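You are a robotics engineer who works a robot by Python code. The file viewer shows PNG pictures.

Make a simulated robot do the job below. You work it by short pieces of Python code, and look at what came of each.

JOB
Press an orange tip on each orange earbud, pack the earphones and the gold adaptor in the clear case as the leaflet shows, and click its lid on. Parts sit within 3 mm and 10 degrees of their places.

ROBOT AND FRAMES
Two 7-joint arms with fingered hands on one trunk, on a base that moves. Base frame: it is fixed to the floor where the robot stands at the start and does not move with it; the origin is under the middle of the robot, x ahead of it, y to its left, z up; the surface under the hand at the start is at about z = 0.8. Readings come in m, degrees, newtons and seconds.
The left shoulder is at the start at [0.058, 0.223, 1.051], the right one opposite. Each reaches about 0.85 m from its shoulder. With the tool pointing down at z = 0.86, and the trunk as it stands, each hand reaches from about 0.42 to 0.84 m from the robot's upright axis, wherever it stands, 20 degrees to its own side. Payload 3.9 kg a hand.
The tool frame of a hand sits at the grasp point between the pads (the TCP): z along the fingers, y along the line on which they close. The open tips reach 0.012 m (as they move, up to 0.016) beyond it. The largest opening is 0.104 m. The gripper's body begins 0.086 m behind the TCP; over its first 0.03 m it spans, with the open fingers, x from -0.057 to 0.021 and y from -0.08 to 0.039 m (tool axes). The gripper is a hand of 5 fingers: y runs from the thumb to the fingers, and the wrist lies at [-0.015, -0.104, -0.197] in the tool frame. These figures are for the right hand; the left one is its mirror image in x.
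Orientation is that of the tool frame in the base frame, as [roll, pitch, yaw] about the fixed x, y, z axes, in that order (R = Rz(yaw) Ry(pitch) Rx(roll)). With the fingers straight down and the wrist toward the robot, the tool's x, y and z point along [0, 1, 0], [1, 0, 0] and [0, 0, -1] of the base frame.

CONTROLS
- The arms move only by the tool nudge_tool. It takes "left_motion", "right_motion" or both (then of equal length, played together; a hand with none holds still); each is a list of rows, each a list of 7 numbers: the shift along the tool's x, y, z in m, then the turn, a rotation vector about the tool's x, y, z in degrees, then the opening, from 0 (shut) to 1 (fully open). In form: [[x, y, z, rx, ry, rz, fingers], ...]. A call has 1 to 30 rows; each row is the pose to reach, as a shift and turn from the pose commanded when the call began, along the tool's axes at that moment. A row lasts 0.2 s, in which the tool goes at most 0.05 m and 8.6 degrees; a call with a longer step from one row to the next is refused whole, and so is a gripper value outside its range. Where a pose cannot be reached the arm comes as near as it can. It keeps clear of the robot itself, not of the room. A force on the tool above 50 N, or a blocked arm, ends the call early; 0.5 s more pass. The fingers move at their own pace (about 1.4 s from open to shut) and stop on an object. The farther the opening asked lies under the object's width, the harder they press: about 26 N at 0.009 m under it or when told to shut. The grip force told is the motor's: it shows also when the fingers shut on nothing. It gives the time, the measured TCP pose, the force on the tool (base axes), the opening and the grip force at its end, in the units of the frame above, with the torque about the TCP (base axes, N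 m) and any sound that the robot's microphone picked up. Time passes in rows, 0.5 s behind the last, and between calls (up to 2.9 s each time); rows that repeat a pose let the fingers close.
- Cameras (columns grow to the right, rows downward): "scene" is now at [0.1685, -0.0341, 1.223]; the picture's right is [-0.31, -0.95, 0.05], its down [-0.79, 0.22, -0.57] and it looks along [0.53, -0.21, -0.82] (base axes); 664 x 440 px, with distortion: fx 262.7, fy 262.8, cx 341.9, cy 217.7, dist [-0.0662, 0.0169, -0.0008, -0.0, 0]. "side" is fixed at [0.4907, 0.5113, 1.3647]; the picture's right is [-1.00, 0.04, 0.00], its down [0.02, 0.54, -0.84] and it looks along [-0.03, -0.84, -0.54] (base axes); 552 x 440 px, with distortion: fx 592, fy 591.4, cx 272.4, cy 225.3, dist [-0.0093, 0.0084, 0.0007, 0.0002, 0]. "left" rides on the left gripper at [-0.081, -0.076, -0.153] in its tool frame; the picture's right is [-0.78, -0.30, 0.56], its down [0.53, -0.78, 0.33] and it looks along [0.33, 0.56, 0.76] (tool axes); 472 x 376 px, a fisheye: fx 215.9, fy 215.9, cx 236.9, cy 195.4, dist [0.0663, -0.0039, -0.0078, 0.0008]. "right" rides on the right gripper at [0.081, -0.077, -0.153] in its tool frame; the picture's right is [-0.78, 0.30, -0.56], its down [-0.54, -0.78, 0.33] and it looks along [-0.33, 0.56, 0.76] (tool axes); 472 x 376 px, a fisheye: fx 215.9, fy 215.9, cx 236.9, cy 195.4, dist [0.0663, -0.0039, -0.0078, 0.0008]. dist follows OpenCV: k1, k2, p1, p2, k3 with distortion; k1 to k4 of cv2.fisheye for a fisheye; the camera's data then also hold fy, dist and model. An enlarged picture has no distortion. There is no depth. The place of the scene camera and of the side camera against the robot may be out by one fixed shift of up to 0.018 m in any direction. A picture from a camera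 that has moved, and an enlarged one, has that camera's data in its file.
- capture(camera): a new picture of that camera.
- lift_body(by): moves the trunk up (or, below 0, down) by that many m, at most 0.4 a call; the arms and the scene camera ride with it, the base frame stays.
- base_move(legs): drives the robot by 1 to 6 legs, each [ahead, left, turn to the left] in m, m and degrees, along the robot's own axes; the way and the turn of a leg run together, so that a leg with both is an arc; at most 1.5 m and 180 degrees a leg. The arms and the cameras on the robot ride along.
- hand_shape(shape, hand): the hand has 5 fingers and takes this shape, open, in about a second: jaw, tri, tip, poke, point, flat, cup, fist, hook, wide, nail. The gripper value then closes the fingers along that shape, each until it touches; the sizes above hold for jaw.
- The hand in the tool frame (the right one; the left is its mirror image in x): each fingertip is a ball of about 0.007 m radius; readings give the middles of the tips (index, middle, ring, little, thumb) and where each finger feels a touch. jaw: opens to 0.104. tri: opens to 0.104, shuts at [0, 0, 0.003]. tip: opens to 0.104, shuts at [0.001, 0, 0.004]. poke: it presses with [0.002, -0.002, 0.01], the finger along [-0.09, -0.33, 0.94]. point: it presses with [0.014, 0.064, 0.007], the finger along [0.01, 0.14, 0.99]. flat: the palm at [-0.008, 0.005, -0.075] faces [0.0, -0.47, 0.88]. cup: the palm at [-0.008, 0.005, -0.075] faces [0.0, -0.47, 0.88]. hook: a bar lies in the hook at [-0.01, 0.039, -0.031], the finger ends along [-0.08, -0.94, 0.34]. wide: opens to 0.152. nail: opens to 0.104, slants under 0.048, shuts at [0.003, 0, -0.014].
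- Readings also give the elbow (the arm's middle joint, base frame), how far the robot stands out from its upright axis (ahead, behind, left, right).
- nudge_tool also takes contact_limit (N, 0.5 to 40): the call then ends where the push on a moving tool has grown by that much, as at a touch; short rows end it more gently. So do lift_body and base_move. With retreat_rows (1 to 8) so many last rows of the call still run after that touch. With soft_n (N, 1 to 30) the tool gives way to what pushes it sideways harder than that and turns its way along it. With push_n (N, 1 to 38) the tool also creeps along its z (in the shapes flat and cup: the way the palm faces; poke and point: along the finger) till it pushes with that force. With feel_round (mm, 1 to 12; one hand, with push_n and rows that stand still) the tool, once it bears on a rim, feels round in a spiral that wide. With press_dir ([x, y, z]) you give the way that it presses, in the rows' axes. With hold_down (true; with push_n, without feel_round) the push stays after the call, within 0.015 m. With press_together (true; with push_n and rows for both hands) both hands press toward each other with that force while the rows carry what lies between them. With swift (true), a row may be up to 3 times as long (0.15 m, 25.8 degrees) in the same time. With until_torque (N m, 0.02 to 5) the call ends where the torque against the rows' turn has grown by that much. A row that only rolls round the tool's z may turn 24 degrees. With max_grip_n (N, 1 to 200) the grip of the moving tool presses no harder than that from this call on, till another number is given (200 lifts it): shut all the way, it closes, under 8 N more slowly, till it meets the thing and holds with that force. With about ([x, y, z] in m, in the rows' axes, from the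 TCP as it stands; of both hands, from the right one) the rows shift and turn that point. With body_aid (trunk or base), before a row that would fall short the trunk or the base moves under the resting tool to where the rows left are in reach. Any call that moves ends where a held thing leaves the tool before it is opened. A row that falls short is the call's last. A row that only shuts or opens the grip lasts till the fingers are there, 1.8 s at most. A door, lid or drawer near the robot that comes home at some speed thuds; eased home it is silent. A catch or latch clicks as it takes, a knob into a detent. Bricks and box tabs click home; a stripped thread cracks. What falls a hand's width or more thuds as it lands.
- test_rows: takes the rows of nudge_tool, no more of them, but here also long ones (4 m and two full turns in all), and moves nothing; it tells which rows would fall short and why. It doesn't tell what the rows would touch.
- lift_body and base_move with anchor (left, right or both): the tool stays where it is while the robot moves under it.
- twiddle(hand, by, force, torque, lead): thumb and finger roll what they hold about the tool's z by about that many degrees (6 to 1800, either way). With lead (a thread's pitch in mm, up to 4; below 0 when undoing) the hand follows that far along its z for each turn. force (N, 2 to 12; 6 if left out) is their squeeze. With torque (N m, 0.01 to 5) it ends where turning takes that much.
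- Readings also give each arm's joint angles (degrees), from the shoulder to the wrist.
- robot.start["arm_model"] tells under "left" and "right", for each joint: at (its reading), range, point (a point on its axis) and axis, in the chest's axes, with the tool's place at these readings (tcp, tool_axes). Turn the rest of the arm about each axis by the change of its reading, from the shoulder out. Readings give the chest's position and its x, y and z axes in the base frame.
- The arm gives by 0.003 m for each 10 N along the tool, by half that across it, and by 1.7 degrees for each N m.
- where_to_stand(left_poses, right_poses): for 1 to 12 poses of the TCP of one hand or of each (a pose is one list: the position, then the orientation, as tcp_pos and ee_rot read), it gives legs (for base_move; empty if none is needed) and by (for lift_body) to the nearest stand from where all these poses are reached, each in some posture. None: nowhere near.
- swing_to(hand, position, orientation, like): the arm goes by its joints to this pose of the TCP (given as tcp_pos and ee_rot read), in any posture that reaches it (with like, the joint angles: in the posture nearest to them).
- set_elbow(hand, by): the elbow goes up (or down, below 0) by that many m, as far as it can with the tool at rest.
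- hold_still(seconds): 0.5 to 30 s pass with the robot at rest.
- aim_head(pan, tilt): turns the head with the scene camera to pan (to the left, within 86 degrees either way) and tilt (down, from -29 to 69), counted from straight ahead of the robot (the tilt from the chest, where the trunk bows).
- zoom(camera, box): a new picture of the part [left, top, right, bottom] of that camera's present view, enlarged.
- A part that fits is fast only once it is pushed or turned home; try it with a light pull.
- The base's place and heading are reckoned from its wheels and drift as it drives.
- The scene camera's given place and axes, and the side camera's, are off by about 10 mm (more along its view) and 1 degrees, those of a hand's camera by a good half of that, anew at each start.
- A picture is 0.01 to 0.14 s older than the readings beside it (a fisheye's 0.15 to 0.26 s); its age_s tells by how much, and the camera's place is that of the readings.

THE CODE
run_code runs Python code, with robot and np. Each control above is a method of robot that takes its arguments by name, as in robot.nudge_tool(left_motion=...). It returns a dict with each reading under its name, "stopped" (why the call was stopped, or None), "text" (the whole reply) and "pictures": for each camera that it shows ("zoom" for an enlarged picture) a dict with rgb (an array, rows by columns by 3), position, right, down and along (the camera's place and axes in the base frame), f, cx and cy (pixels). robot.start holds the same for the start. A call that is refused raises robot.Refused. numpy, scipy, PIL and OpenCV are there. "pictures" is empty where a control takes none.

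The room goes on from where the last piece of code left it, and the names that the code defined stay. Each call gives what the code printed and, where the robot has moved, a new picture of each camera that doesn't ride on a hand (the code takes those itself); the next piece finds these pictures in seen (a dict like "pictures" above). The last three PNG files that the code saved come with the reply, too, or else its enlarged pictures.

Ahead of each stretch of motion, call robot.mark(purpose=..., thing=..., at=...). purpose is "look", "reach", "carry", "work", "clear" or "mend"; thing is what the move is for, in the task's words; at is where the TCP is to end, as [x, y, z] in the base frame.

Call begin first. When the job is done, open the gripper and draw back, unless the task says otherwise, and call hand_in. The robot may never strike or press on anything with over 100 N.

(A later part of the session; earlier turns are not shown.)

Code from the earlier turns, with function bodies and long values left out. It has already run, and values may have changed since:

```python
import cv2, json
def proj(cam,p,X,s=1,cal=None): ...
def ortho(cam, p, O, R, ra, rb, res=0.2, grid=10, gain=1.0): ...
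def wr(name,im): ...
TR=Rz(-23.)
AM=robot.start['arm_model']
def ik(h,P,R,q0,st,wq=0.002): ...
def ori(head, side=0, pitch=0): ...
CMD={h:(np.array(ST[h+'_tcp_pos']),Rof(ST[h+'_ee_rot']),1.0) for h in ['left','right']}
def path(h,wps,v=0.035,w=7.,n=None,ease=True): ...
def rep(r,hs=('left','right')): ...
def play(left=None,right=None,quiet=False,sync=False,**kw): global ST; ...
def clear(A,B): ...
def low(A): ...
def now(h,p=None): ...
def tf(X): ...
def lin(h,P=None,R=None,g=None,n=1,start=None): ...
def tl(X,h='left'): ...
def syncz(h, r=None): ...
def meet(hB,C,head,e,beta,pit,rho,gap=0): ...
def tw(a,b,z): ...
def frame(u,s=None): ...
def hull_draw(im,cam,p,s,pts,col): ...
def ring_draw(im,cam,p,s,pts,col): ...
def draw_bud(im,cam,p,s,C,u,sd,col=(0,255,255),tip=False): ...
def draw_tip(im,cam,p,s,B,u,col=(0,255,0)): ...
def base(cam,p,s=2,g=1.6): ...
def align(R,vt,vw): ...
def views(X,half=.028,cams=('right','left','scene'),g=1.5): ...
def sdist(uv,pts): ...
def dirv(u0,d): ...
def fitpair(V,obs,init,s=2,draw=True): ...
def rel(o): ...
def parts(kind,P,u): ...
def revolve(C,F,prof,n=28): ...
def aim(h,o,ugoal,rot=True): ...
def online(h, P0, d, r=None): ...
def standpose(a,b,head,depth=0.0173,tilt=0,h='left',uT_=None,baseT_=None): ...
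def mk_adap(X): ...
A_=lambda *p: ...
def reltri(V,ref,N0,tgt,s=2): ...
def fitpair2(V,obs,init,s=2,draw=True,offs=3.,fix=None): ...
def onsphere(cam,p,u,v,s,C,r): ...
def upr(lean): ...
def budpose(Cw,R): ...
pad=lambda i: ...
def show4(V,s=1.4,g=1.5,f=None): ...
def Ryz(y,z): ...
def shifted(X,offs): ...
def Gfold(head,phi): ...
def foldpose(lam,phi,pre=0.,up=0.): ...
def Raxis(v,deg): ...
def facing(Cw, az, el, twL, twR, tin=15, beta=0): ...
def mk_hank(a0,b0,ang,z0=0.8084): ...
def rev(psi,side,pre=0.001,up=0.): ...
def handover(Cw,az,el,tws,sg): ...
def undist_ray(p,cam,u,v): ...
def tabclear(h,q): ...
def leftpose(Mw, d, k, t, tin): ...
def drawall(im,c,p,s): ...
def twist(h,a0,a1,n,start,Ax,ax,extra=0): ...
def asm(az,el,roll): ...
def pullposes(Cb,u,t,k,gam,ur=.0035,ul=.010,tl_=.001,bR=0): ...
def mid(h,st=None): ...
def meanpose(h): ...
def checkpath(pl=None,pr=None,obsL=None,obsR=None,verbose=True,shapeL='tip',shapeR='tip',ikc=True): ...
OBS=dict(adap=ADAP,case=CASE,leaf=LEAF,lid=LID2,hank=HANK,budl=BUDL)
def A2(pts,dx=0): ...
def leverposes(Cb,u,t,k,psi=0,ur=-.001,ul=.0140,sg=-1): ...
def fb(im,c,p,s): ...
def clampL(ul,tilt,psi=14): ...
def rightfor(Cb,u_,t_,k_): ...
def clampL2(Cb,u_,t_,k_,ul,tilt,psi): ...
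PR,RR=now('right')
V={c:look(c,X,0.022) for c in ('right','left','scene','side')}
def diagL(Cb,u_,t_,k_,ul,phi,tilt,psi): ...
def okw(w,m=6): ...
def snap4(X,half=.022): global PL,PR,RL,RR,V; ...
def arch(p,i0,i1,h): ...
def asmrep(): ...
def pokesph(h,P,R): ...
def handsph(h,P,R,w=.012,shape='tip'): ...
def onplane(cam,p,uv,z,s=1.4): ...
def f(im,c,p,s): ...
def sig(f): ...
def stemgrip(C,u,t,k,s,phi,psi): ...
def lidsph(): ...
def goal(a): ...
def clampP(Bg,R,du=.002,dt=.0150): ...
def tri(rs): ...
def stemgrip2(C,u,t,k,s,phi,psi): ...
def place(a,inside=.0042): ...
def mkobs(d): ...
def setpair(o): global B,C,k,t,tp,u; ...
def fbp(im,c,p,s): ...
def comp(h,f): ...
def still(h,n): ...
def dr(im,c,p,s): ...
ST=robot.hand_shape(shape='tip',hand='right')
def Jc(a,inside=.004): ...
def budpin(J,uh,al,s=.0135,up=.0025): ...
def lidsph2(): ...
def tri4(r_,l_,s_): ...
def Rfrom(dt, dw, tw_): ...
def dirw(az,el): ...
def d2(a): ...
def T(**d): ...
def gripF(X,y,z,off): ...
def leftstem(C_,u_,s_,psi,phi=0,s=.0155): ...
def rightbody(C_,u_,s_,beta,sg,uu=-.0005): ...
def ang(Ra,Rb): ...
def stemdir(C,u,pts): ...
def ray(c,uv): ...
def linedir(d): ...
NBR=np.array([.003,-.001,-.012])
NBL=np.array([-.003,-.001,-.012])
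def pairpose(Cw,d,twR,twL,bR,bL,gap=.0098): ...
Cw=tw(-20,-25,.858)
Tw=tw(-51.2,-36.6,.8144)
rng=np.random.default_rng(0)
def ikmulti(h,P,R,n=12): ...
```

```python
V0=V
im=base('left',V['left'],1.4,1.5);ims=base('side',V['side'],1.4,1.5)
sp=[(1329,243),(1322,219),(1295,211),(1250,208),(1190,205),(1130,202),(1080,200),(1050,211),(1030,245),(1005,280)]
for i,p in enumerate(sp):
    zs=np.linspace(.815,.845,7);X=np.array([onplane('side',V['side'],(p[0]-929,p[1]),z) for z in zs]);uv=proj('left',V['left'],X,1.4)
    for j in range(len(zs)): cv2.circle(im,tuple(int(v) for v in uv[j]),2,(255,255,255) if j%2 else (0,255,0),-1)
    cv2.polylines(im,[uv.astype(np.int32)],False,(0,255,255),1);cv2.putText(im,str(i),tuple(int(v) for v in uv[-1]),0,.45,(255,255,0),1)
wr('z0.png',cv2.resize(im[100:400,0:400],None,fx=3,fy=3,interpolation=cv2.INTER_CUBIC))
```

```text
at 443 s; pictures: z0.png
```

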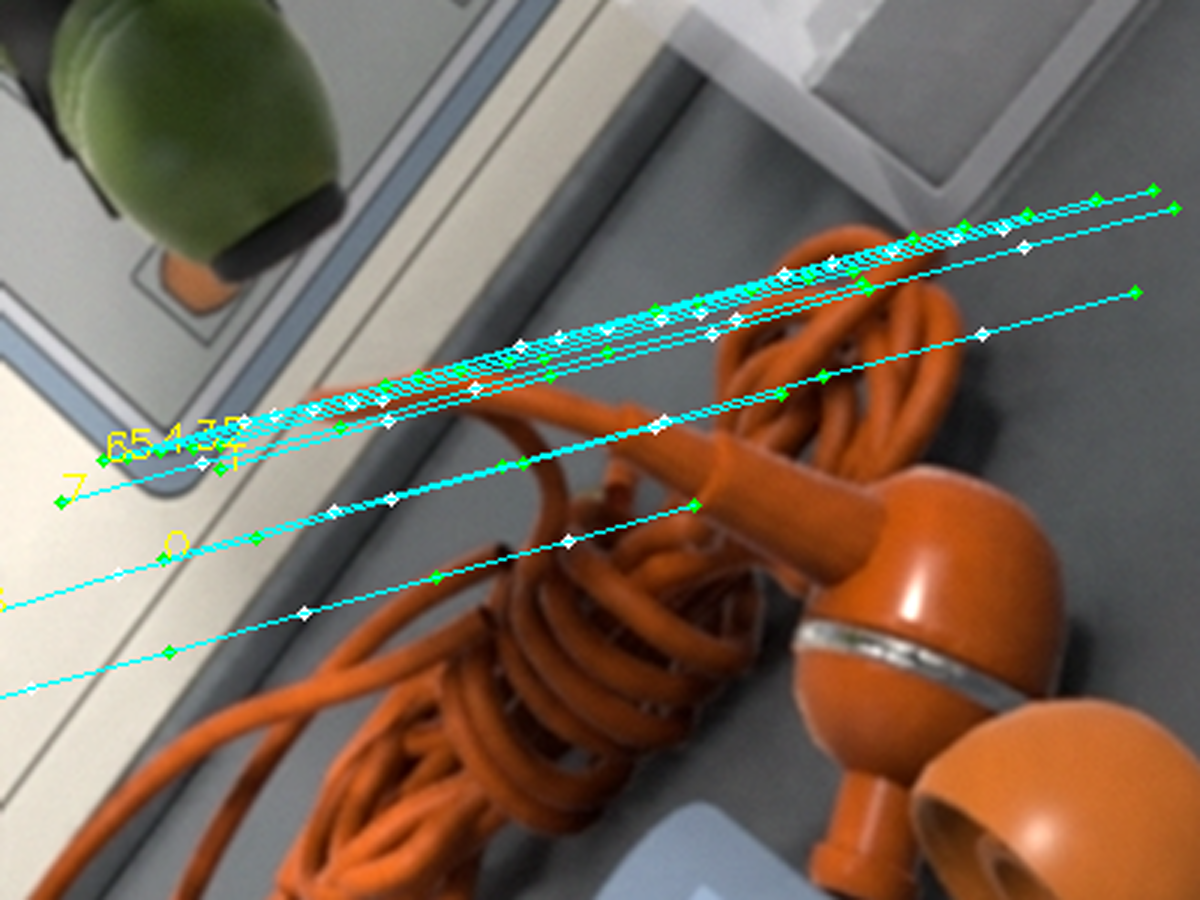

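```python
Cb=tw(-24.8,-39.8,.8144)
for hd in (-10,-3,5):
  for sd in (0,10,20):
    R=ori(hd,sd,0);P=Cb-R@NBR;q,e,er,m=ik('right',P,R,np.array(ST['right_joint angles']),ST)
    S=handsph('right',P,R,.018,'nail')
    print(hd,sd,round(e,1),round(er,1),round(m),q.round().astype(int).tolist(),tabclear('right',q),'low',low(S),{k:clear(S,o) for k,o in OBS.items() if k in('case','lid','hank')},'tip',clear(S,np.array([np.r_[Tw,.006]])),'L',clear(S,handsph('left',*CMD['left'][:2],.007)))
```

```text
-10 0 0.0 0.0 9 [90, 52, -90, 135, 43, -91, 93] 149 low 0.9 {'case': (np.float64(8.7), 53, 7), 'lid': (np.float64(2.5), 15, 360), 'hank': (np.float64(-4.6), 2, 12)} tip (np.float64(-2.3), 16, 0) L (np.float64(-25.2), 60, 8)
-10 10 0.0 0.0 7 [74, 58, -73, 137, 40, -84, 89] 108 low 0.9 {'case': (np.float64(3.7), 53, 7), 'lid': (np.float64(2.9), 15, 360), 'hank': (np.float64(-5.0), 2, 12)} tip (np.float64(-1.7), 16, 0) L (np.float64(-8.9), 74, 64)
-10 20 0.0 0.0 7 [54, 61, -54, 137, 39, -76, 86] 77 low 0.8 {'case': (np.float64(1.6), 52, 7), 'lid': (np.float64(3.3), 15, 360), 'hank': (np.float64(-5.4), 2, 12)} tip (np.float64(-1.1), 16, 0) L (np.float64(-3.0), 74, 59)
-3 0 0.0 0.0 9 [85, 55, -84, 135, 43, -87, 84] 134 low 0.9 {'case': (np.float64(5.4), 53, 8), 'lid': (np.float64(4.2), 15, 360), 'hank': (np.float64(-3.0), 2, 15)} tip (np.float64(0.3), 16, 0) L (np.float64(-24.4), 60, 8)
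-3 10 0.0 0.0 8 [67, 59, -65, 136, 42, -80, 79] 97 low 0.9 {'case': (np.float64(0.5), 53, 8), 'lid': (np.float64(4.6), 15, 360), 'hank': (np.float64(-3.6), 2, 12)} tip (np.float64(1.0), 16, 0) L (np.float64(-6.8), 60, 8)
-3 20 0.0 0.0 8 [50, 62, -49, 136, 44, -71, 76] 76 low 0.8 {'case': (np.float64(-2.8), 52, 7), 'lid': (np.float64(5.0), 15, 360), 'hank': (np.float64(-4.4), 2, 12)} tip (np.float64(1.6), 16, 0) L (np.float64(0.3), 74, 59)
5 0 0.0 0.0 9 [76, 57, -74, 135, 43, -84, 71] 110 low 0.9 {'case': (np.float64(3.7), 53, 9), 'lid': (np.float64(6.1), 15, 360), 'hank': (np.float64(-0.9), 2, 15)} tip (np.float64(3.3), 16, 0) L (np.float64(-23.6), 60, 8)
5 10 0.0 0.0 9 [61, 60, -58, 135, 46, -76, 67] 89 low 0.9 {'case': (np.float64(-2.9), 53, 8), 'lid': (np.float64(6.5), 15, 360), 'hank': (np.float64(-1.6), 2, 15)} tip (np.float64(4.0), 16, 0) L (np.float64(-6.1), 60, 7)
5 20 0.0 0.0 11 [49, 63, -46, 133, 51, -66, 64] 78 low 0.8 {'case': (np.float64(-5.9), 52, 8), 'lid': (np.float64(6.9), 15, 360), 'hank': (np.float64(-4.2), 33, 10)} tip (np.float64(4.5), 15, 0) L (np.float64(2.6), 14, 0)
at 443 s; pictures: none, as the robot has not moved
```

```python
uB=dirw(110,0)
Rg=ori(0,8,0);Pg=Cb-Rg@NBR
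Ppre=Pg+np.array([0,0,.045])-uB*.016
RLw=ori(-16,-35,0);PLw=tw(-55,25,.875)
PLc,RLc,_=CMD['left']
pl=path('left',[(PLc-RLc[:,2]*.025,None,0.05),(PLw,RLw,0.3)],n=10)
pr=[CMD['right']]*1+path('right',[(CMD['right'][0]+np.array([0,-.004,.012]),None,.2),(Ppre,Rg,.3)],n=9)
checkpath(pl,pr,OBS,OBS)
for i in range(10): print(clear(handsph('left',*pl[i][:2],pl[i][2]*.104+.004),handsph('right',*pr[i][:2],pr[i][2]*.104+.002)),end=' ')
print(clear(handsph('left',PLw,RLw,.104,'tip'),handsph('right',Ppre,Rg,.104,'tip')),{k:clear(handsph('right',Ppre,Rg,.104,'tip'),o)[0] for k,o in OBS.items()},{k:clear(handsph('left',PLw,RLw,.104,'tip'),o)[0] for k,o in OBS.items()})
print(clear(handsph('left',PLw,RLw,.03,'nail'),handsph('right',Pg,Rg,.02,'nail')))
```

```text
10 rows {'l-adap': (32.8, 9), 'l-case': (84.5, 0), 'l-leaf': (174.3, 9), 'l-lid': (46.2, 9), 'l-hank': (67.4, 0), 'l-budl': (40.7, 9), 'l-low': (56.5, 9), 'l-ikerr': (-0.0, 9), 'l-margin': (15.5, 3), 'l-tab': (87.0, 0), 'r-adap': (99.1, 0), 'r-case': (8.0, 0), 'r-leaf': (75.9, 0), 'r-lid': (33.3, 9), 'r-hank': (16.5, 9), 'r-budl': (44.3, 0), 'r-low': (27.9, 9), 'r-ikerr': (-0.0, 9), 'r-margin': (7.3, 9), 'r-tab': (119.0, 0), 'hands': (18.3, 0)} {'left': [81, 25, -74, 119, 48, -66, 89], 'right': [95, 65, -85, 137, 54, -74, 79]}
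(np.float64(18.2), 0, 17) (np.float64(24.0), 0, 15) (np.float64(33.5), 0, 15) (np.float64(42.6), 0, 15) (np.float64(51.0), 0, 15) (np.float64(58.7), 0, 15) (np.float64(65.2), 0, 0) (np.float64(56.0), 74, 74) (np.float64(32.9), 74, 74) (np.float64(29.4), 74, 74) (np.float64(29.4), 74, 74) {'adap': np.float64(103.3), 'case': np.float64(15.6), 'leaf': np.float64(102.0), 'lid': np.float64(44.5), 'hank': np.float64(20.6), 'budl': np.float64(52.9)} {'adap': np.float64(32.8), 'case': np.float64(88.1), 'leaf': np.float64(142.4), 'lid': np.float64(46.2), 'hank': np.float64(55.5), 'budl': np.float64(34.9)}
(np.float64(46.6), 26, 74)
at 443 s; pictures: none, as the robot has not moved
```

```python
robot.mark(purpose='mend',thing='right earbud, picked up again after it slipped',at=Pg.tolist())
play(left=pl,right=pr)
ST=robot.hand_shape(shape='nail',hand='right');CMD['right']=(CMD['right'][0],CMD['right'][1],1.0)
rep(ST,['right'])
snap4(tw(-15,-38,.82),0.045)
```

```text
Traceback (most recent call last):
  File "code319", line 2, in <module>
    play(left=pl,right=pr)
    ~~~~^^^^^^^^^^^^^^^^^^
  File "code19", line 36, in play
    r=robot.nudge_tool(**{h+'_motion':rows(h,p) for h,p in d.items()},**kw);ST=r
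Refused: row 5 steps farther than a row can; nothing moved
at 443 s; pictures: scene, side
```

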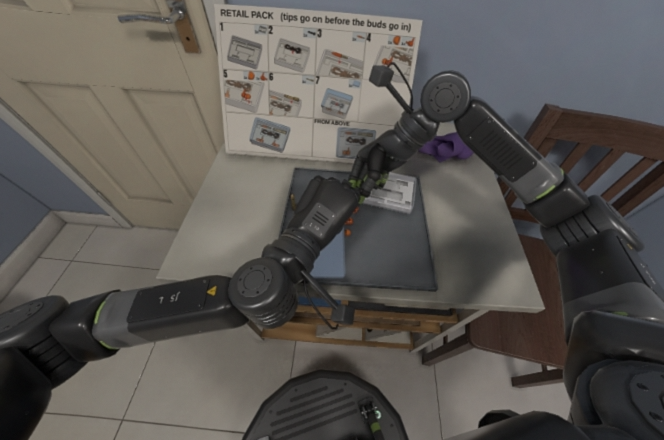

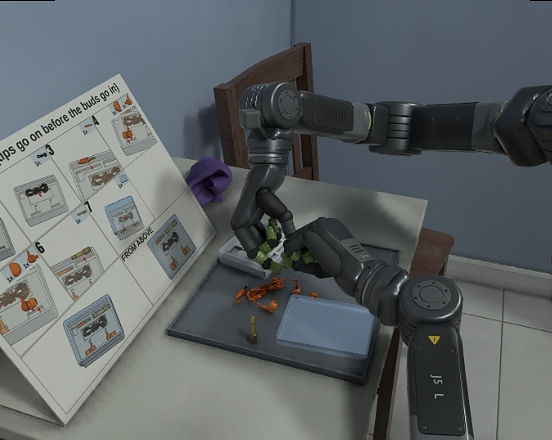

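```python
pl=path('left',[(PLc-RLc[:,2]*.025,None,0.05),(PLw,RLw,0.3)],n=14)
pr=[CMD['right']]*1+path('right',[(CMD['right'][0]+np.array([0,-.004,.012]),None,.2),(Ppre,Rg,.3)],n=13)
print([round(ang(pl[i][1],pl[i+1][1]),1) for i in range(13)],[round(ang(pr[i][1],pr[i+1][1]),1) for i in range(13)])
w_=checkpath(pl,pr,OBS,OBS)
play(left=pl,right=pr)
ST=robot.hand_shape(shape='nail',hand='right');CMD['right']=(CMD['right'][0],CMD['right'][1],1.0)
rep(ST,['right'])
snap4(tw(-15,-38,.82),0.045)
```

```text
[np.float64(5.5), np.float64(5.7), np.float64(5.9), np.float64(6.1), np.float64(6.2), np.float64(6.3), np.float64(6.3), np.float64(6.2), np.float64(6.1), np.float64(5.9), np.float64(5.7), np.float64(5.5), np.float64(5.1)] [np.float64(0.9), np.float64(3.6), np.float64(3.8), np.float64(3.9), np.float64(4.0), np.float64(4.1), np.float64(4.1), np.float64(4.1), np.float64(4.0), np.float64(3.9), np.float64(3.8), np.float64(3.6), np.float64(3.4)]
14 rows {'l-adap': (32.8, 13), 'l-case': (83.2, 0), 'l-leaf': (174.3, 13), 'l-lid': (46.2, 13), 'l-hank': (66.2, 0), 'l-budl': (40.7, 13), 'l-low': (56.5, 0), 'l-ikerr': (-0.0, 13), 'l-margin': (15.4, 5), 'l-tab': (85.0, 0), 'r-adap': (99.1, 0), 'r-case': (8.0, 0), 'r-leaf': (75.9, 0), 'r-lid': (33.3, 13), 'r-hank': (16.5, 13), 'r-budl': (44.3, 0), 'r-low': (27.9, 13), 'r-ikerr': (-0.0, 13), 'r-margin': (7.3, 13), 'r-tab': (119.0, 0), 'hands': (16.2, 0)} {'left': [82, 25, -75, 119, 49, -65, 90], 'right': [95, 65, -86, 137, 54, -74, 79]}
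left [ 0.4313 -0.0994  0.8764] [179.7  35.3  74.1] dev mm [-0.1  0.9  1.4] deg 0.5 F [0.3, -0.8, 0.2] w 0.0314 g 0.1
    q [ 66  18 -57 120  43 -78  78] idx [0.0003, 0.0221, 0.0041] th [0.0, -0.0228, 0.0032]
right [ 0.437  -0.1887  0.8477] [179.5  -7.7  90.2] dev mm [2.9 0.3 0.6] deg 0.6 F [-0.7, 0.6, -0.2] w 0.0324 g 0.1
    q [ 63  58 -49 137  50 -89  68] idx [0.0001, 0.0223, 0.0047] th [0.0003, -0.0235, 0.0038]
  > left joints allow a turn about the tool's z of: [230.0, -100.0]
  > right joints allow a turn about the tool's z of: [100.0, -240.0]
right [ 0.4368 -0.1891  0.8475] [179.5  -7.7  90.2] dev mm [ 2.7 -0.1  0.4] deg 0.6 F [-0.2, -0.5, 0.0] w 0.0984 g 0.0
    q [ 63  58 -48 137  50 -88  68] idx [-0.0002, 0.0573, 0.0014] th [0.0, -0.0569, 0.0018]
[('right', 660), ('left', 660), ('scene', 929), ('side', 772)]
at 447 s; pictures: scene, side, z0.png, z1.png
```

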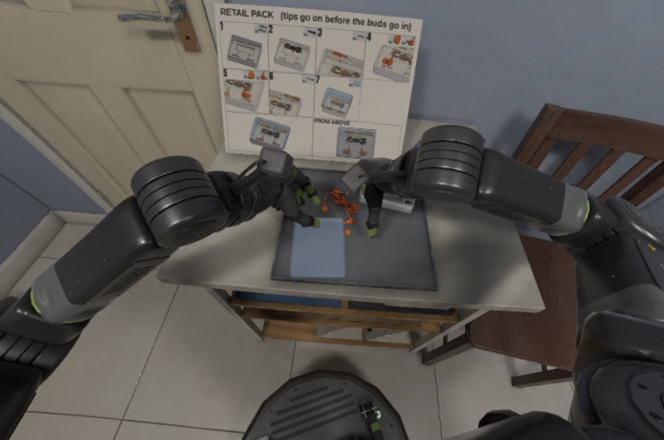

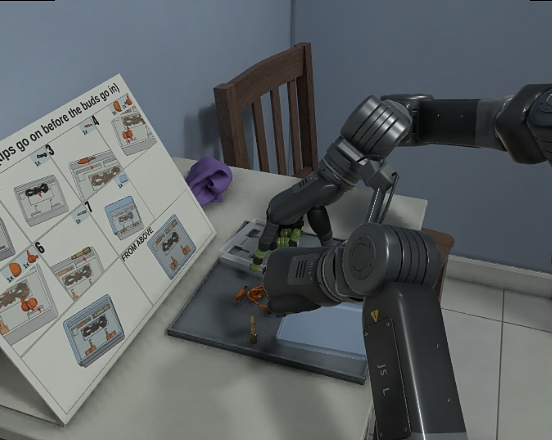

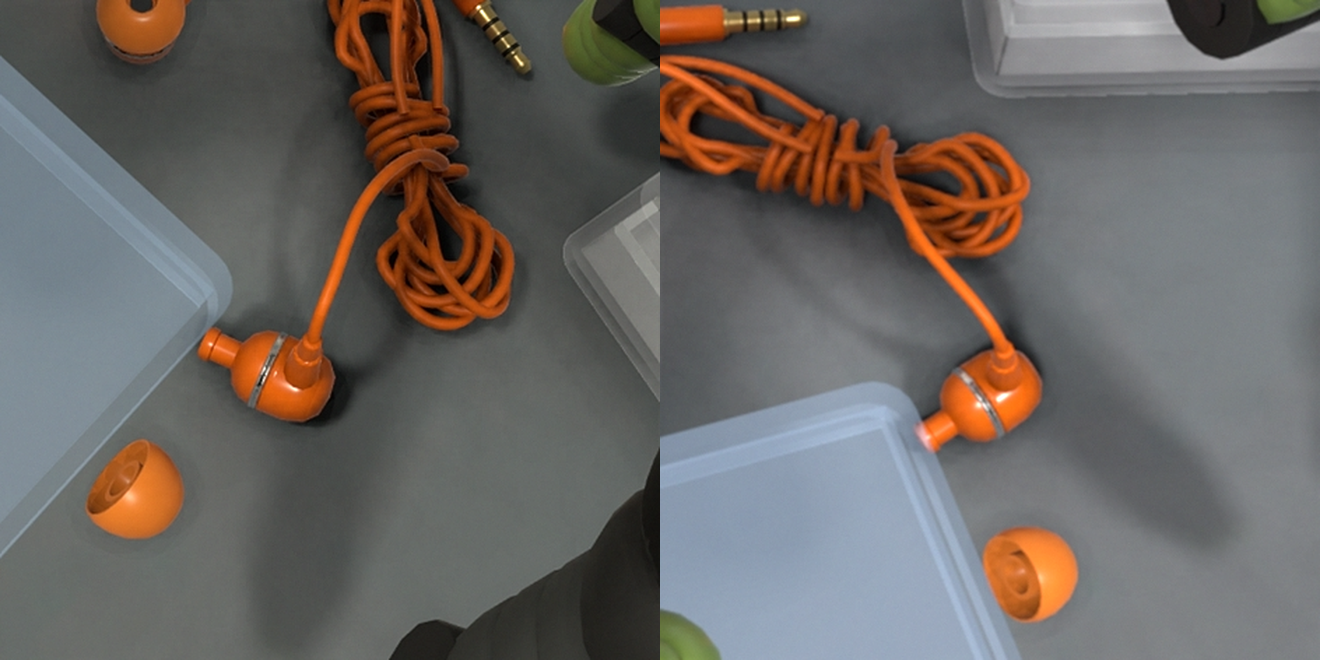

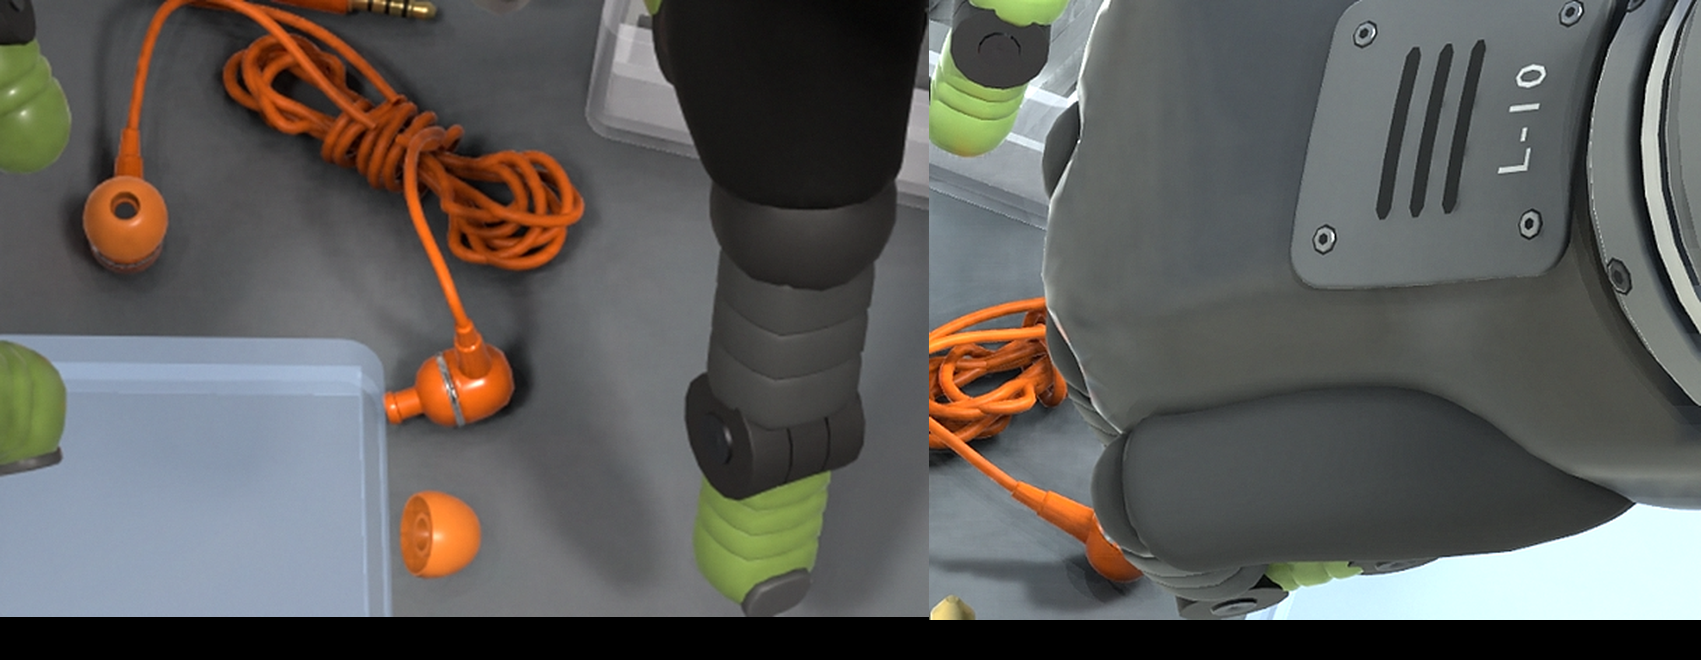

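```python
V1=V
print('bud');Cb_=T(right=(284,377),left=(991,393),scene=(465,385))
print('noz');Nz=T(right=(205,345),left=(922,437),scene=(389,408))
print('stem');St=T(right=(312,343),left=(1003,347),scene=(464,324))
print('tip');Tp=T(right=(136,489),left=(1031,574),scene=(441,534))
def curve3(cA,ptsA,cB,ptsB):
    # match points of A on the polyline of B
    ptsB=np.array(ptsB,float)-[{'left':660,'side':929}.get(cB,0),0];out=[]
    dense=np.vstack([np.linspace(ptsB[i],ptsB[i+1],30) for i in range(len(ptsB)-1)])
    for p in ptsA:
        p=(p[0]-{'left':660,'side':929}.get(cA,0),p[1]);zs=np.linspace(.809,.87,245)
        X=np.array([onplane(cA,V[cA],p,z) for z in zs]);uv=proj(cB,V[cB],X,1.4)
        D=np.linalg.norm(uv[:,None]-dense[None],axis=2);i,j=np.unravel_index(D.argmin(),D.shape);out.append(X[i]);print(tf(X[i]),round(D.min(),1))
    return np.array(out)
cord=curve3('right',[(314,335),(324,305),(335,270),(348,232),(364,202),(385,178),(408,162),(430,155)],'left',[(1003,345),(988,318),(965,290),(935,262),(915,238),(900,210),(890,180),(888,148)])
ims=[ortho(c,V[c],tw(0,0,.8145),TR,(-65,65),(-70,40),res=.2,gain=1.4) for c in ('right','scene','left')]
wr('z0.png',np.hstack(ims))
```

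```text
bud
[-23.5 -38.8  -1.2] [-0.  -0.2 -0.1  0.4  0.4 -0.2]
noz
[-27.7 -27.9  -3.4] [ 0.3 -0.5  0.   0.6  0.3 -0. ]
stem
[-25.2 -37.4  15.8] [ 0.1 -0.5  0.   0.4  0.3 -0. ]
tip
[-50.  -36.6  -1.2] [ 0.1  0.1 -0.   0.1 -0.2 -0.1]
[-25.6 -37.   17.5] 1.7
[-24.1 -34.9  22.3] 0.5
[-21.1 -32.5  25. ] 0.5
[-15.  -29.9  23.8] 0.4
[ -9.6 -28.3  23. ] 0.5
[ -3.9 -27.6  22.3] 0.2
[  1.4 -28.   21.3] 0.3
[  6.3 -29.3  19.5] 0.3
at 447 s; pictures: z0.png
```

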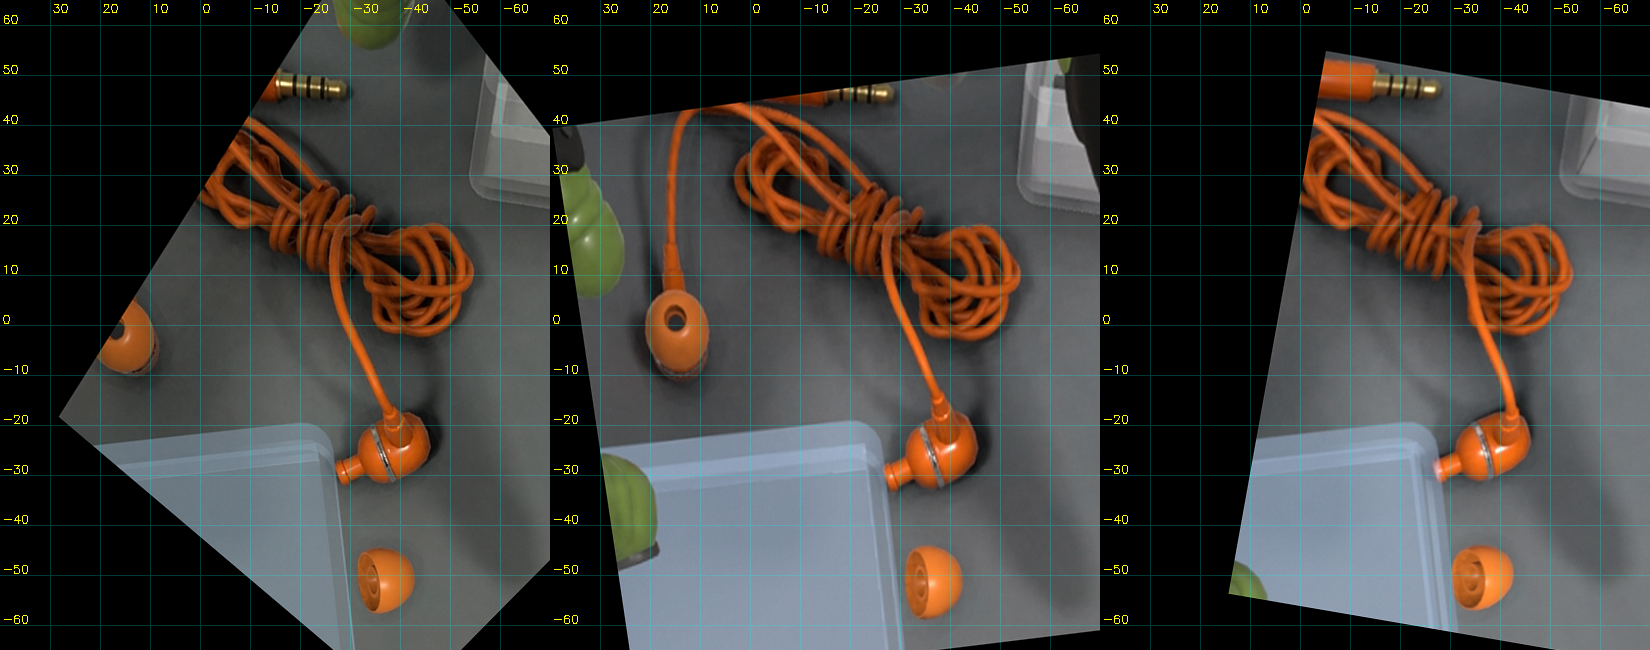

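```python
OBS['hank']=mk_hank(18.5,-25,-23.6)
Cb=tw(-24.3,-38.7,.8144);uB=dirw(112,0)
Rg=ori(0.5,8,0);Pg=Cb-Rg@NBR
up=np.array([0,0,1.])
pr=path('right',[(Pg+up*.040-uB*.014,Rg,.30),(Pg+up*.028-uB*.010,Rg,.19),(Pg+up*.013-uB*.008,Rg,.19)],n=10)
CS=np.c_[np.vstack([np.linspace(cord[i],cord[i+1],4) for i in range(len(cord)-1)]),np.full(28,.0009)]
O2=dict(OBS,cord=CS,tip=np.array([np.r_[Tw,.006]]),bud=np.array([np.r_[Cb,.006]]))
checkpath(None,pr[4:],O2,O2,shapeR='nail')
robot.mark(purpose='reach',thing='right earbud',at=Pg.tolist())
play(right=pr+[pr[-1]]*2)
snap4(Cb+up*.008,0.032);show4(V,f=fbp)
```

```text
6 rows {'r-adap': (93.5, 5), 'r-case': (6.8, 5), 'r-leaf': (112.3, 0), 'r-lid': (16.7, 5), 'r-hank': (5.2, 5), 'r-budl': (40.1, 5), 'r-cord': (-2.8, 5), 'r-tip': (13.9, 5), 'r-bud': (11.5, 5), 'r-low': (13.9, 5), 'r-ikerr': (-0.0, 5), 'r-margin': (7.3, 0), 'r-tab': (135.0, 0), 'hands': (29.6, 0)} {'left': [66, 18, -57, 120, 43, -78, 78], 'right': [88, 63, -85, 136, 48, -73, 80]}
right [ 0.4371 -0.1799  0.8147] [179.7  -7.9  90.8] dev mm [ 1.4  0.3 -0.4] deg 0.4 F [-0.4, 0.7, 0.3] w 0.0213 g 0.1
    q [ 58  57 -51 136  44 -86  68] idx [0.0039, 0.0173, -0.0136] th [0.0021, -0.0187, -0.0144]
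  > left_mean force: [-0.14, 0.31, 0.07]
  > right_mean force: [-0.23, -0.34, 0.3]
  > right joints allow a turn about the tool's z of: [90.0, -240.0]
[('right', 660), ('left', 660), ('scene', 929), ('side', 772)]
[('right', 660), ('left', 660), ('scene', 929), ('side', 772)]
at 450 s; pictures: scene, side, z0.png, z1.png
```

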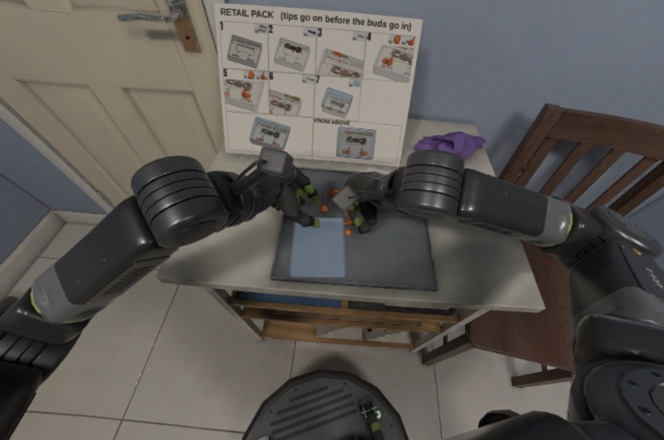

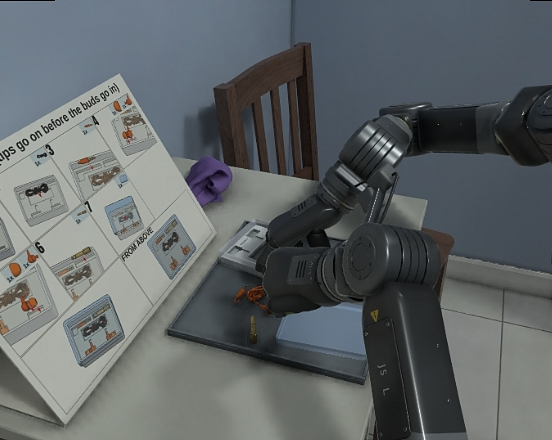

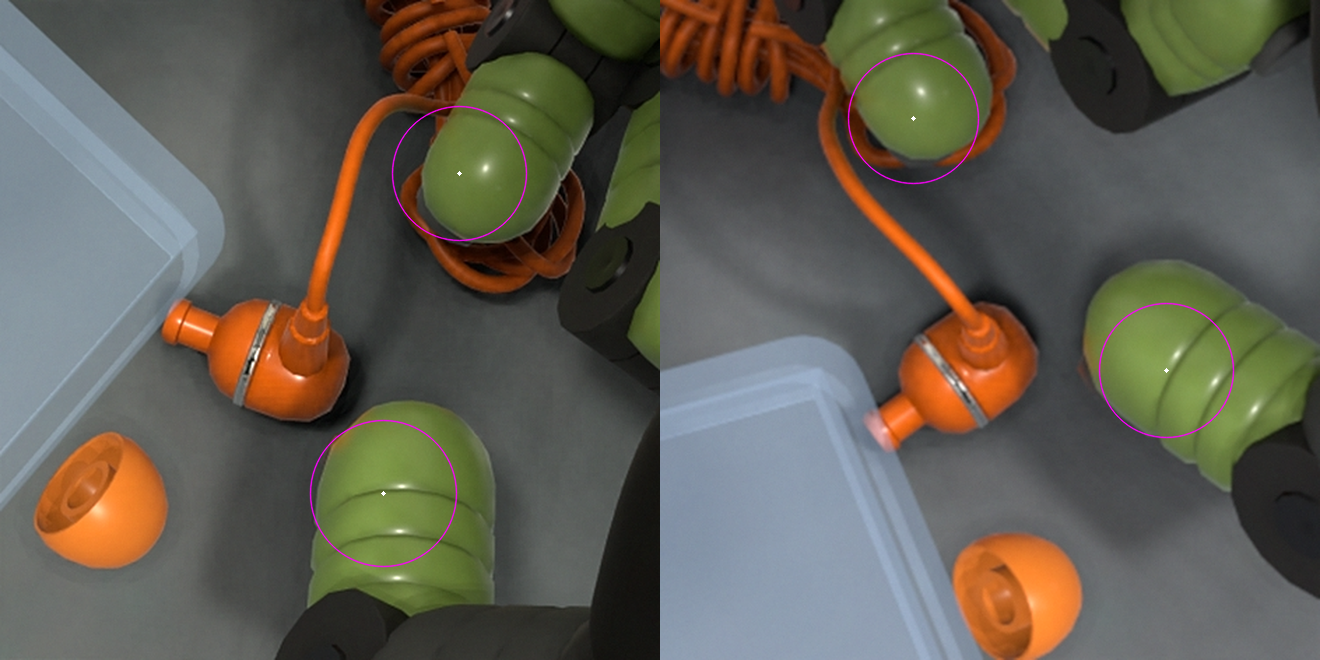

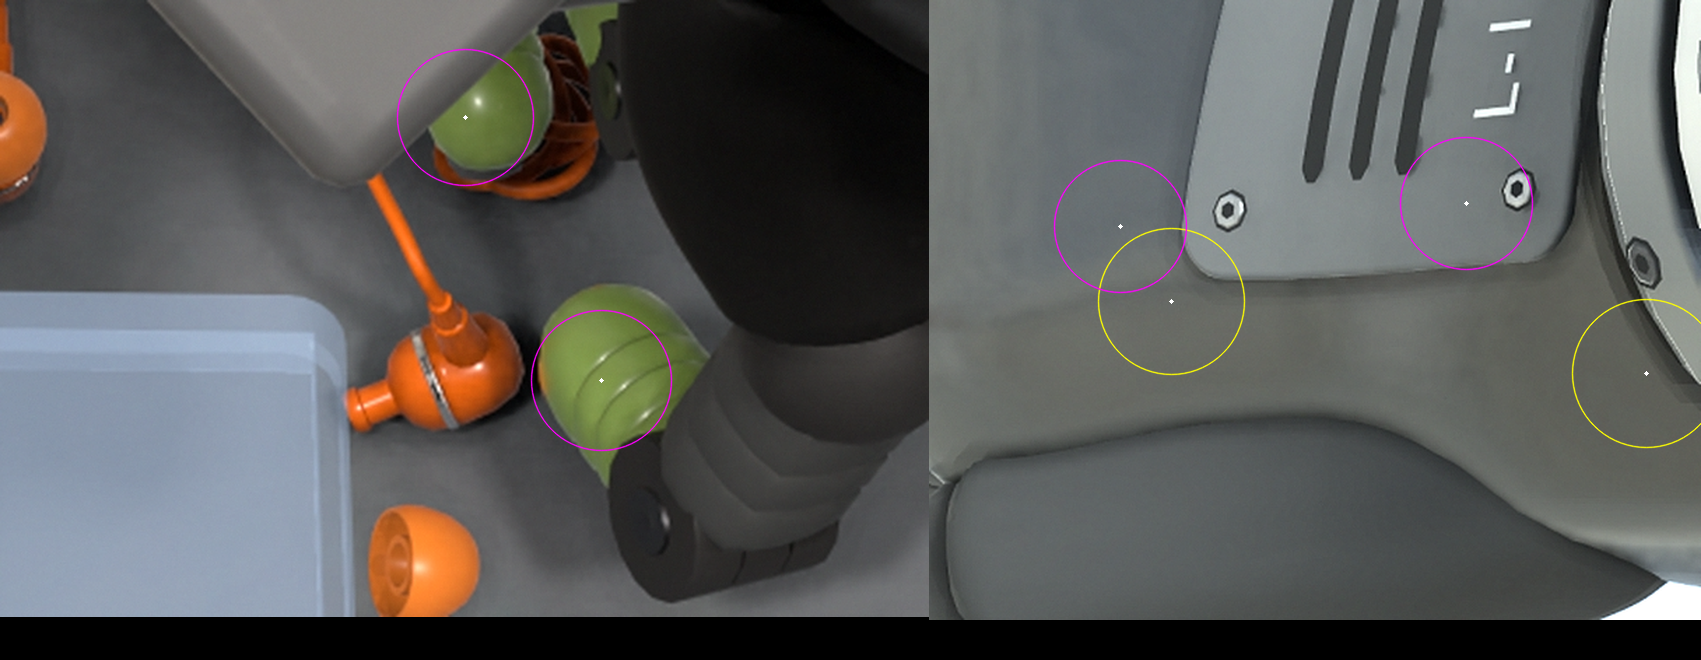

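```python
Fi=T(right=(490,177),left=(924,95),scene=(490,110))
Ft=T(right=(405,486),left=(1165,340),scene=(612,357))
Cb_=T(right=(279,360),left=(968,368),scene=(455,372))
Nz=T(right=(173,321),left=(880,432),scene=(354,412))
for nm,X in (('idx',Fi),('th',Ft),('bud',Cb_),('noz',Nz)): print(nm,np.round((X-PR)@RR*1e3,1))
M=(Fi+Ft)/2;print('mid',tf(M),'bud-mid',tf(Cb_)-tf(M),'heading',np.degrees(np.arctan2(*(tf(Fi)-tf(Ft))[[1,0]])),'u az',np.degrees(np.arctan2(*(tf(Nz)-tf(Cb_))[[1,0]])))
```

```text
[ -0.3 -39.2  12.9] [-0.4  0.3  0.1  0.   0.  -0.6]
[-33.1 -53.9  14.6] [ 0.3 -0.4  0.1  0.3  0.1  0.2]
[-25.7 -38.6  -0.7] [-0.  -0.1 -0.1  0.2  0.3 -0.2]
[-29.9 -28.4  -4.1] [ 0.2 -0.2 -0.2  0.5  0.3 -0.1]
idx [ -0.2  19.7 -12.1]
th [ -0.2 -16.2 -14.1]
bud [ 8.6 -3.4  2.7]
noz [19.  -3.1  7.6]
mid [-16.7 -46.6  13.8] bud-mid [ -9.    8.  -14.5] heading 24.140526134511926 u az 112.38013505195957
at 450 s; pictures: none, as the robot has not moved
```

```python
P0=CMD['right'][0];D=TR@np.array([-8.8,7.5,0])*1e-3
pr=path('right',[(P0+D*.55-up*.005,None,None),(P0+D-up*.0085,None,None)],n=4)
play(right=pr+[pr[-1]],contact_limit=6)
r=play(right=still('right',5),push_n=3,sync=True)
snap4(Cb+up*.004,0.026);show4(V,f=fbp)
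```

```text
right [ 0.4334 -0.1716  0.8106] [178.9  -7.8  90.6] dev mm [0. 0. 0.] deg 0.0 F [-0.3, -1.3, 3.5] w 0.0196 g 0.1
    q [ 58  55 -52 137  41 -87  70] idx [0.0039, 0.0173, -0.0136] th [0.0019, -0.018, -0.0154]
  > right_touch: [[-0.0014, 0.0341, -0.0144], -, -, -, -]
  > right joints allow a turn about the tool's z of: [90.0, -240.0]
  > stopped in row 5 (right hand): the force on the tool changed by as much as was asked; the commanded pose now lies on the row's line, as far along as the tool got
STOPPED stopped in row 5 (right hand): the force on the tool changed by as much as was asked; the commanded pose now lies on the row's line, as far along as the tool got
right [ 0.4333 -0.1715  0.8105] [178.9  -7.8  90.6] dev mm [0. 0. 0.] deg 0.0 F [0.1, -1.4, 1.4] w 0.0201 g 0.0
    q [ 58  55 -52 137  41 -87  70] idx [0.0039, 0.0173, -0.0136] th [0.0019, -0.018, -0.0154]
  > left_mean force: [-0.02, 0.08, -0.16]
  > right_mean force: [-0.67, -1.1, 2.28]
  > right_touch: [[-0.0021, 0.0346, -0.0165], -, -, -, -]
  > right joints allow a turn about the tool's z of: [90.0, -240.0]
[('right', 660), ('left', 660), ('scene', 929), ('side', 772)]
[('right', 660), ('left', 660), ('scene', 929), ('side', 772)]
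at 453 s; pictures: scene, side, z0.png, z1.png
```

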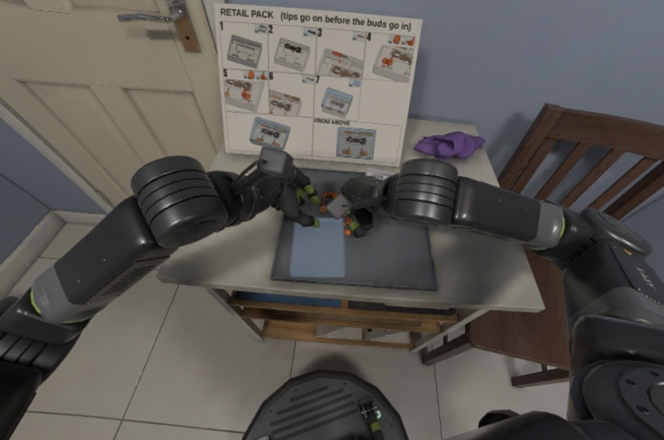

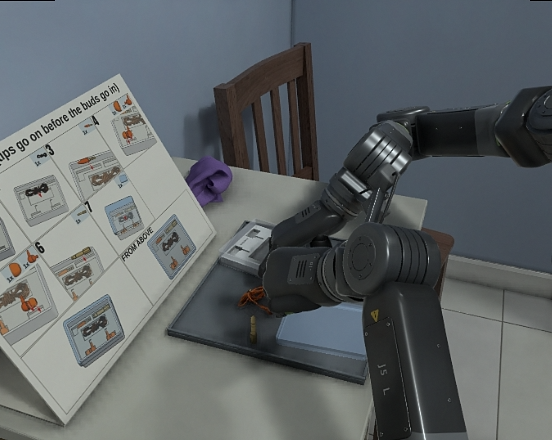

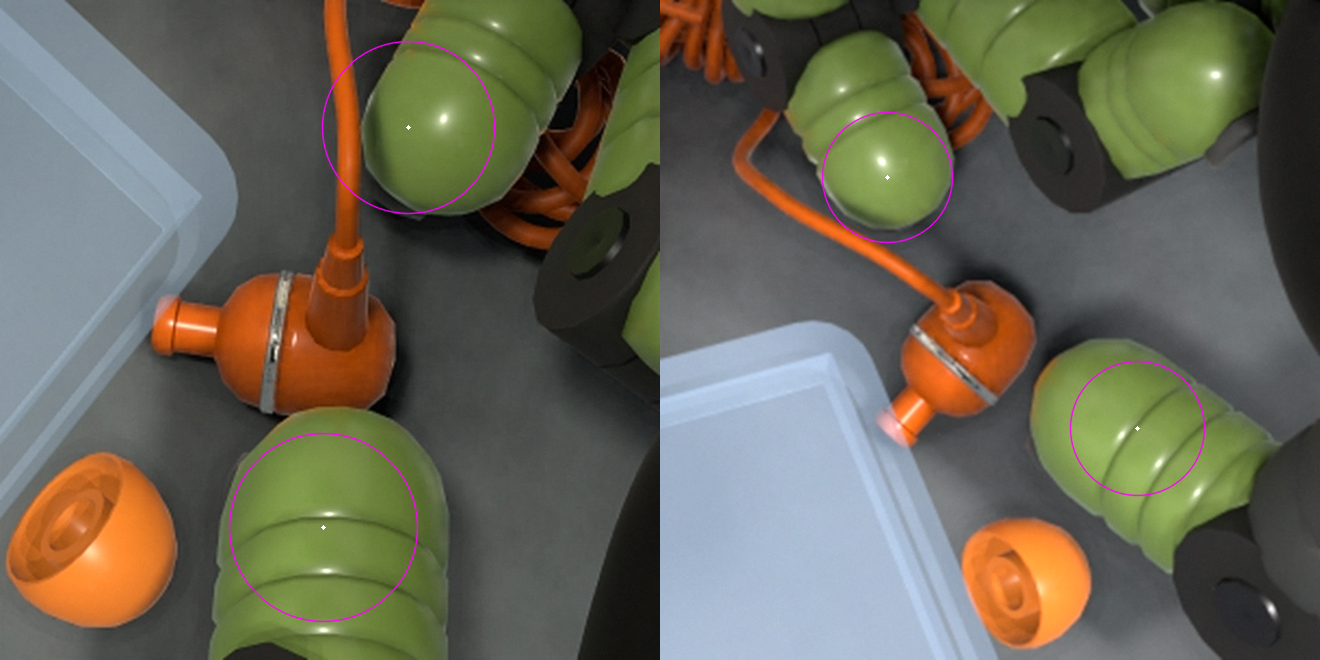

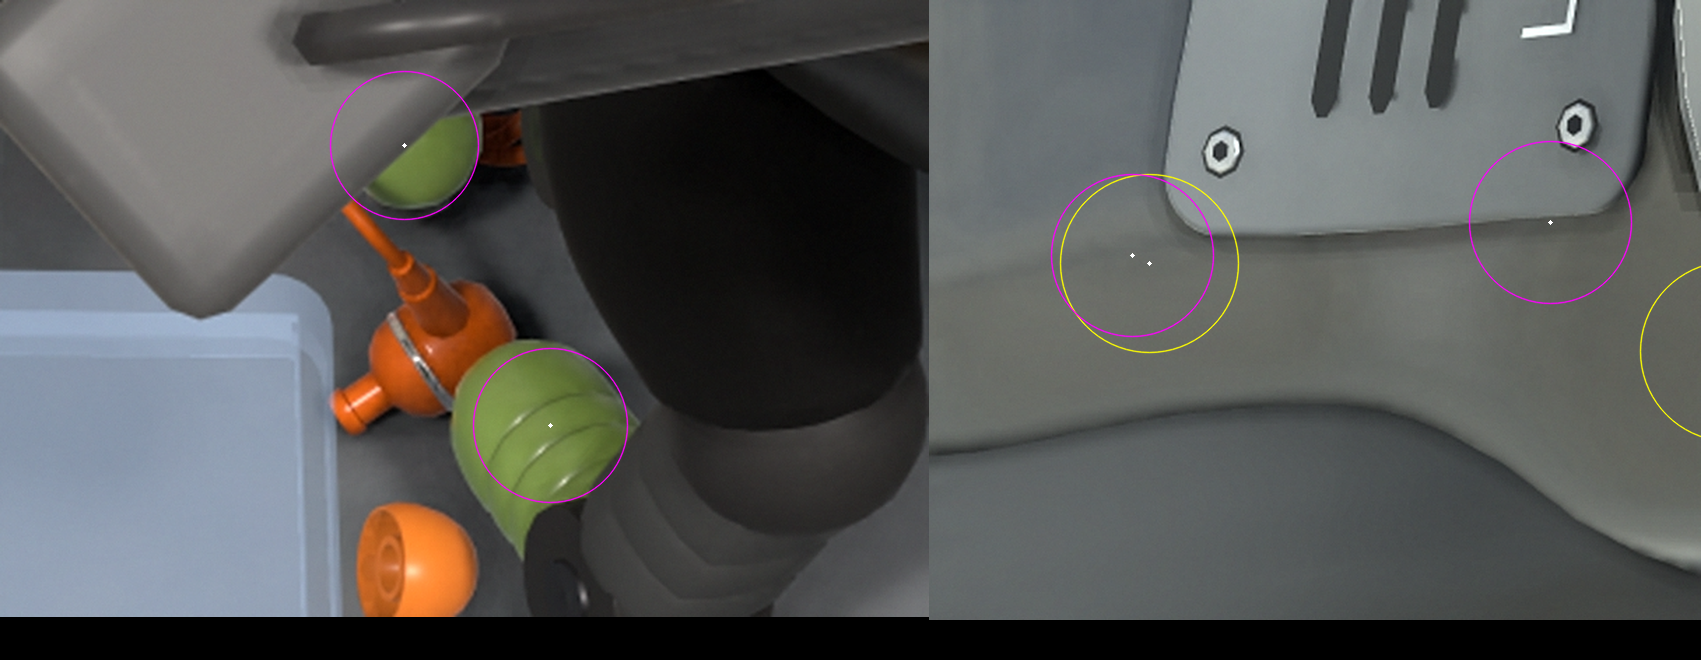

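```python
Fi=T(right=(450,129),left=(888,163),scene=(413,141))
Ft=T(right=(335,512),left=(1108,412),scene=(531,418))
Cb_=T(right=(305,345),left=(968,349),scene=(441,347))
Nz=T(right=(160,326),left=(894,431),scene=(345,413))
St=T(right=(348,243),left=(953,303),scene=(400,262))
for nm,X in (('idx',Fi),('th',Ft),('bud',Cb_),('noz',Nz),('stem',St)): print(nm,np.round((X-PR)@RR*1e3,1))
M=(Fi+Ft)/2;print('mid',tf(M),'bud-mid',tf(Cb_)-tf(M),'heading',np.degrees(np.arctan2(*(tf(Fi)-tf(Ft))[[1,0]])),'u az',np.degrees(np.arctan2(*(tf(Nz)-tf(Cb_))[[1,0]])))
print(tf(PR+RR@np.array([-0.0021, 0.0346, -0.0165])))
V2=V
snap4(tw(0,-32,.825),0.035)
```

```text
[ -8.  -33.   11.1] [-1.5 -0.2  0.6 -0.3  0.6 -0.8]
[-38.5 -47.    9.2] [-1.  -0.8  0.5  0.1  1.  -0.3]
[-25.3 -38.    0.8] [-1.3 -0.5  0.4 -0.2  0.8 -0.4]
[-30.3 -29.4  -5.3] [-1.  -0.4  0.3 -0.2  0.7 -0.2]
[-28.3 -32.9  18.2] [-1.3 -0.4  0.5 -0.3  0.7 -0.4]
idx [  1.7  19.  -13.2]
th [  0.8 -14.5 -12. ]
bud [ 2.7  0.9 -3. ]
noz [11.6 -0.3  4.4]
stem [ 10.8   0.5 -19.4]
mid [-23.3 -40.   10.2] bud-mid [-2.   2.  -9.4] heading 24.655898744081615 u az 120.17352002964432
[  7.9 -30.7  14.2]
[('right', 660), ('left', 660), ('scene', 929), ('side', 772)]
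at 453 s; pictures: z0.png, z1.png
```

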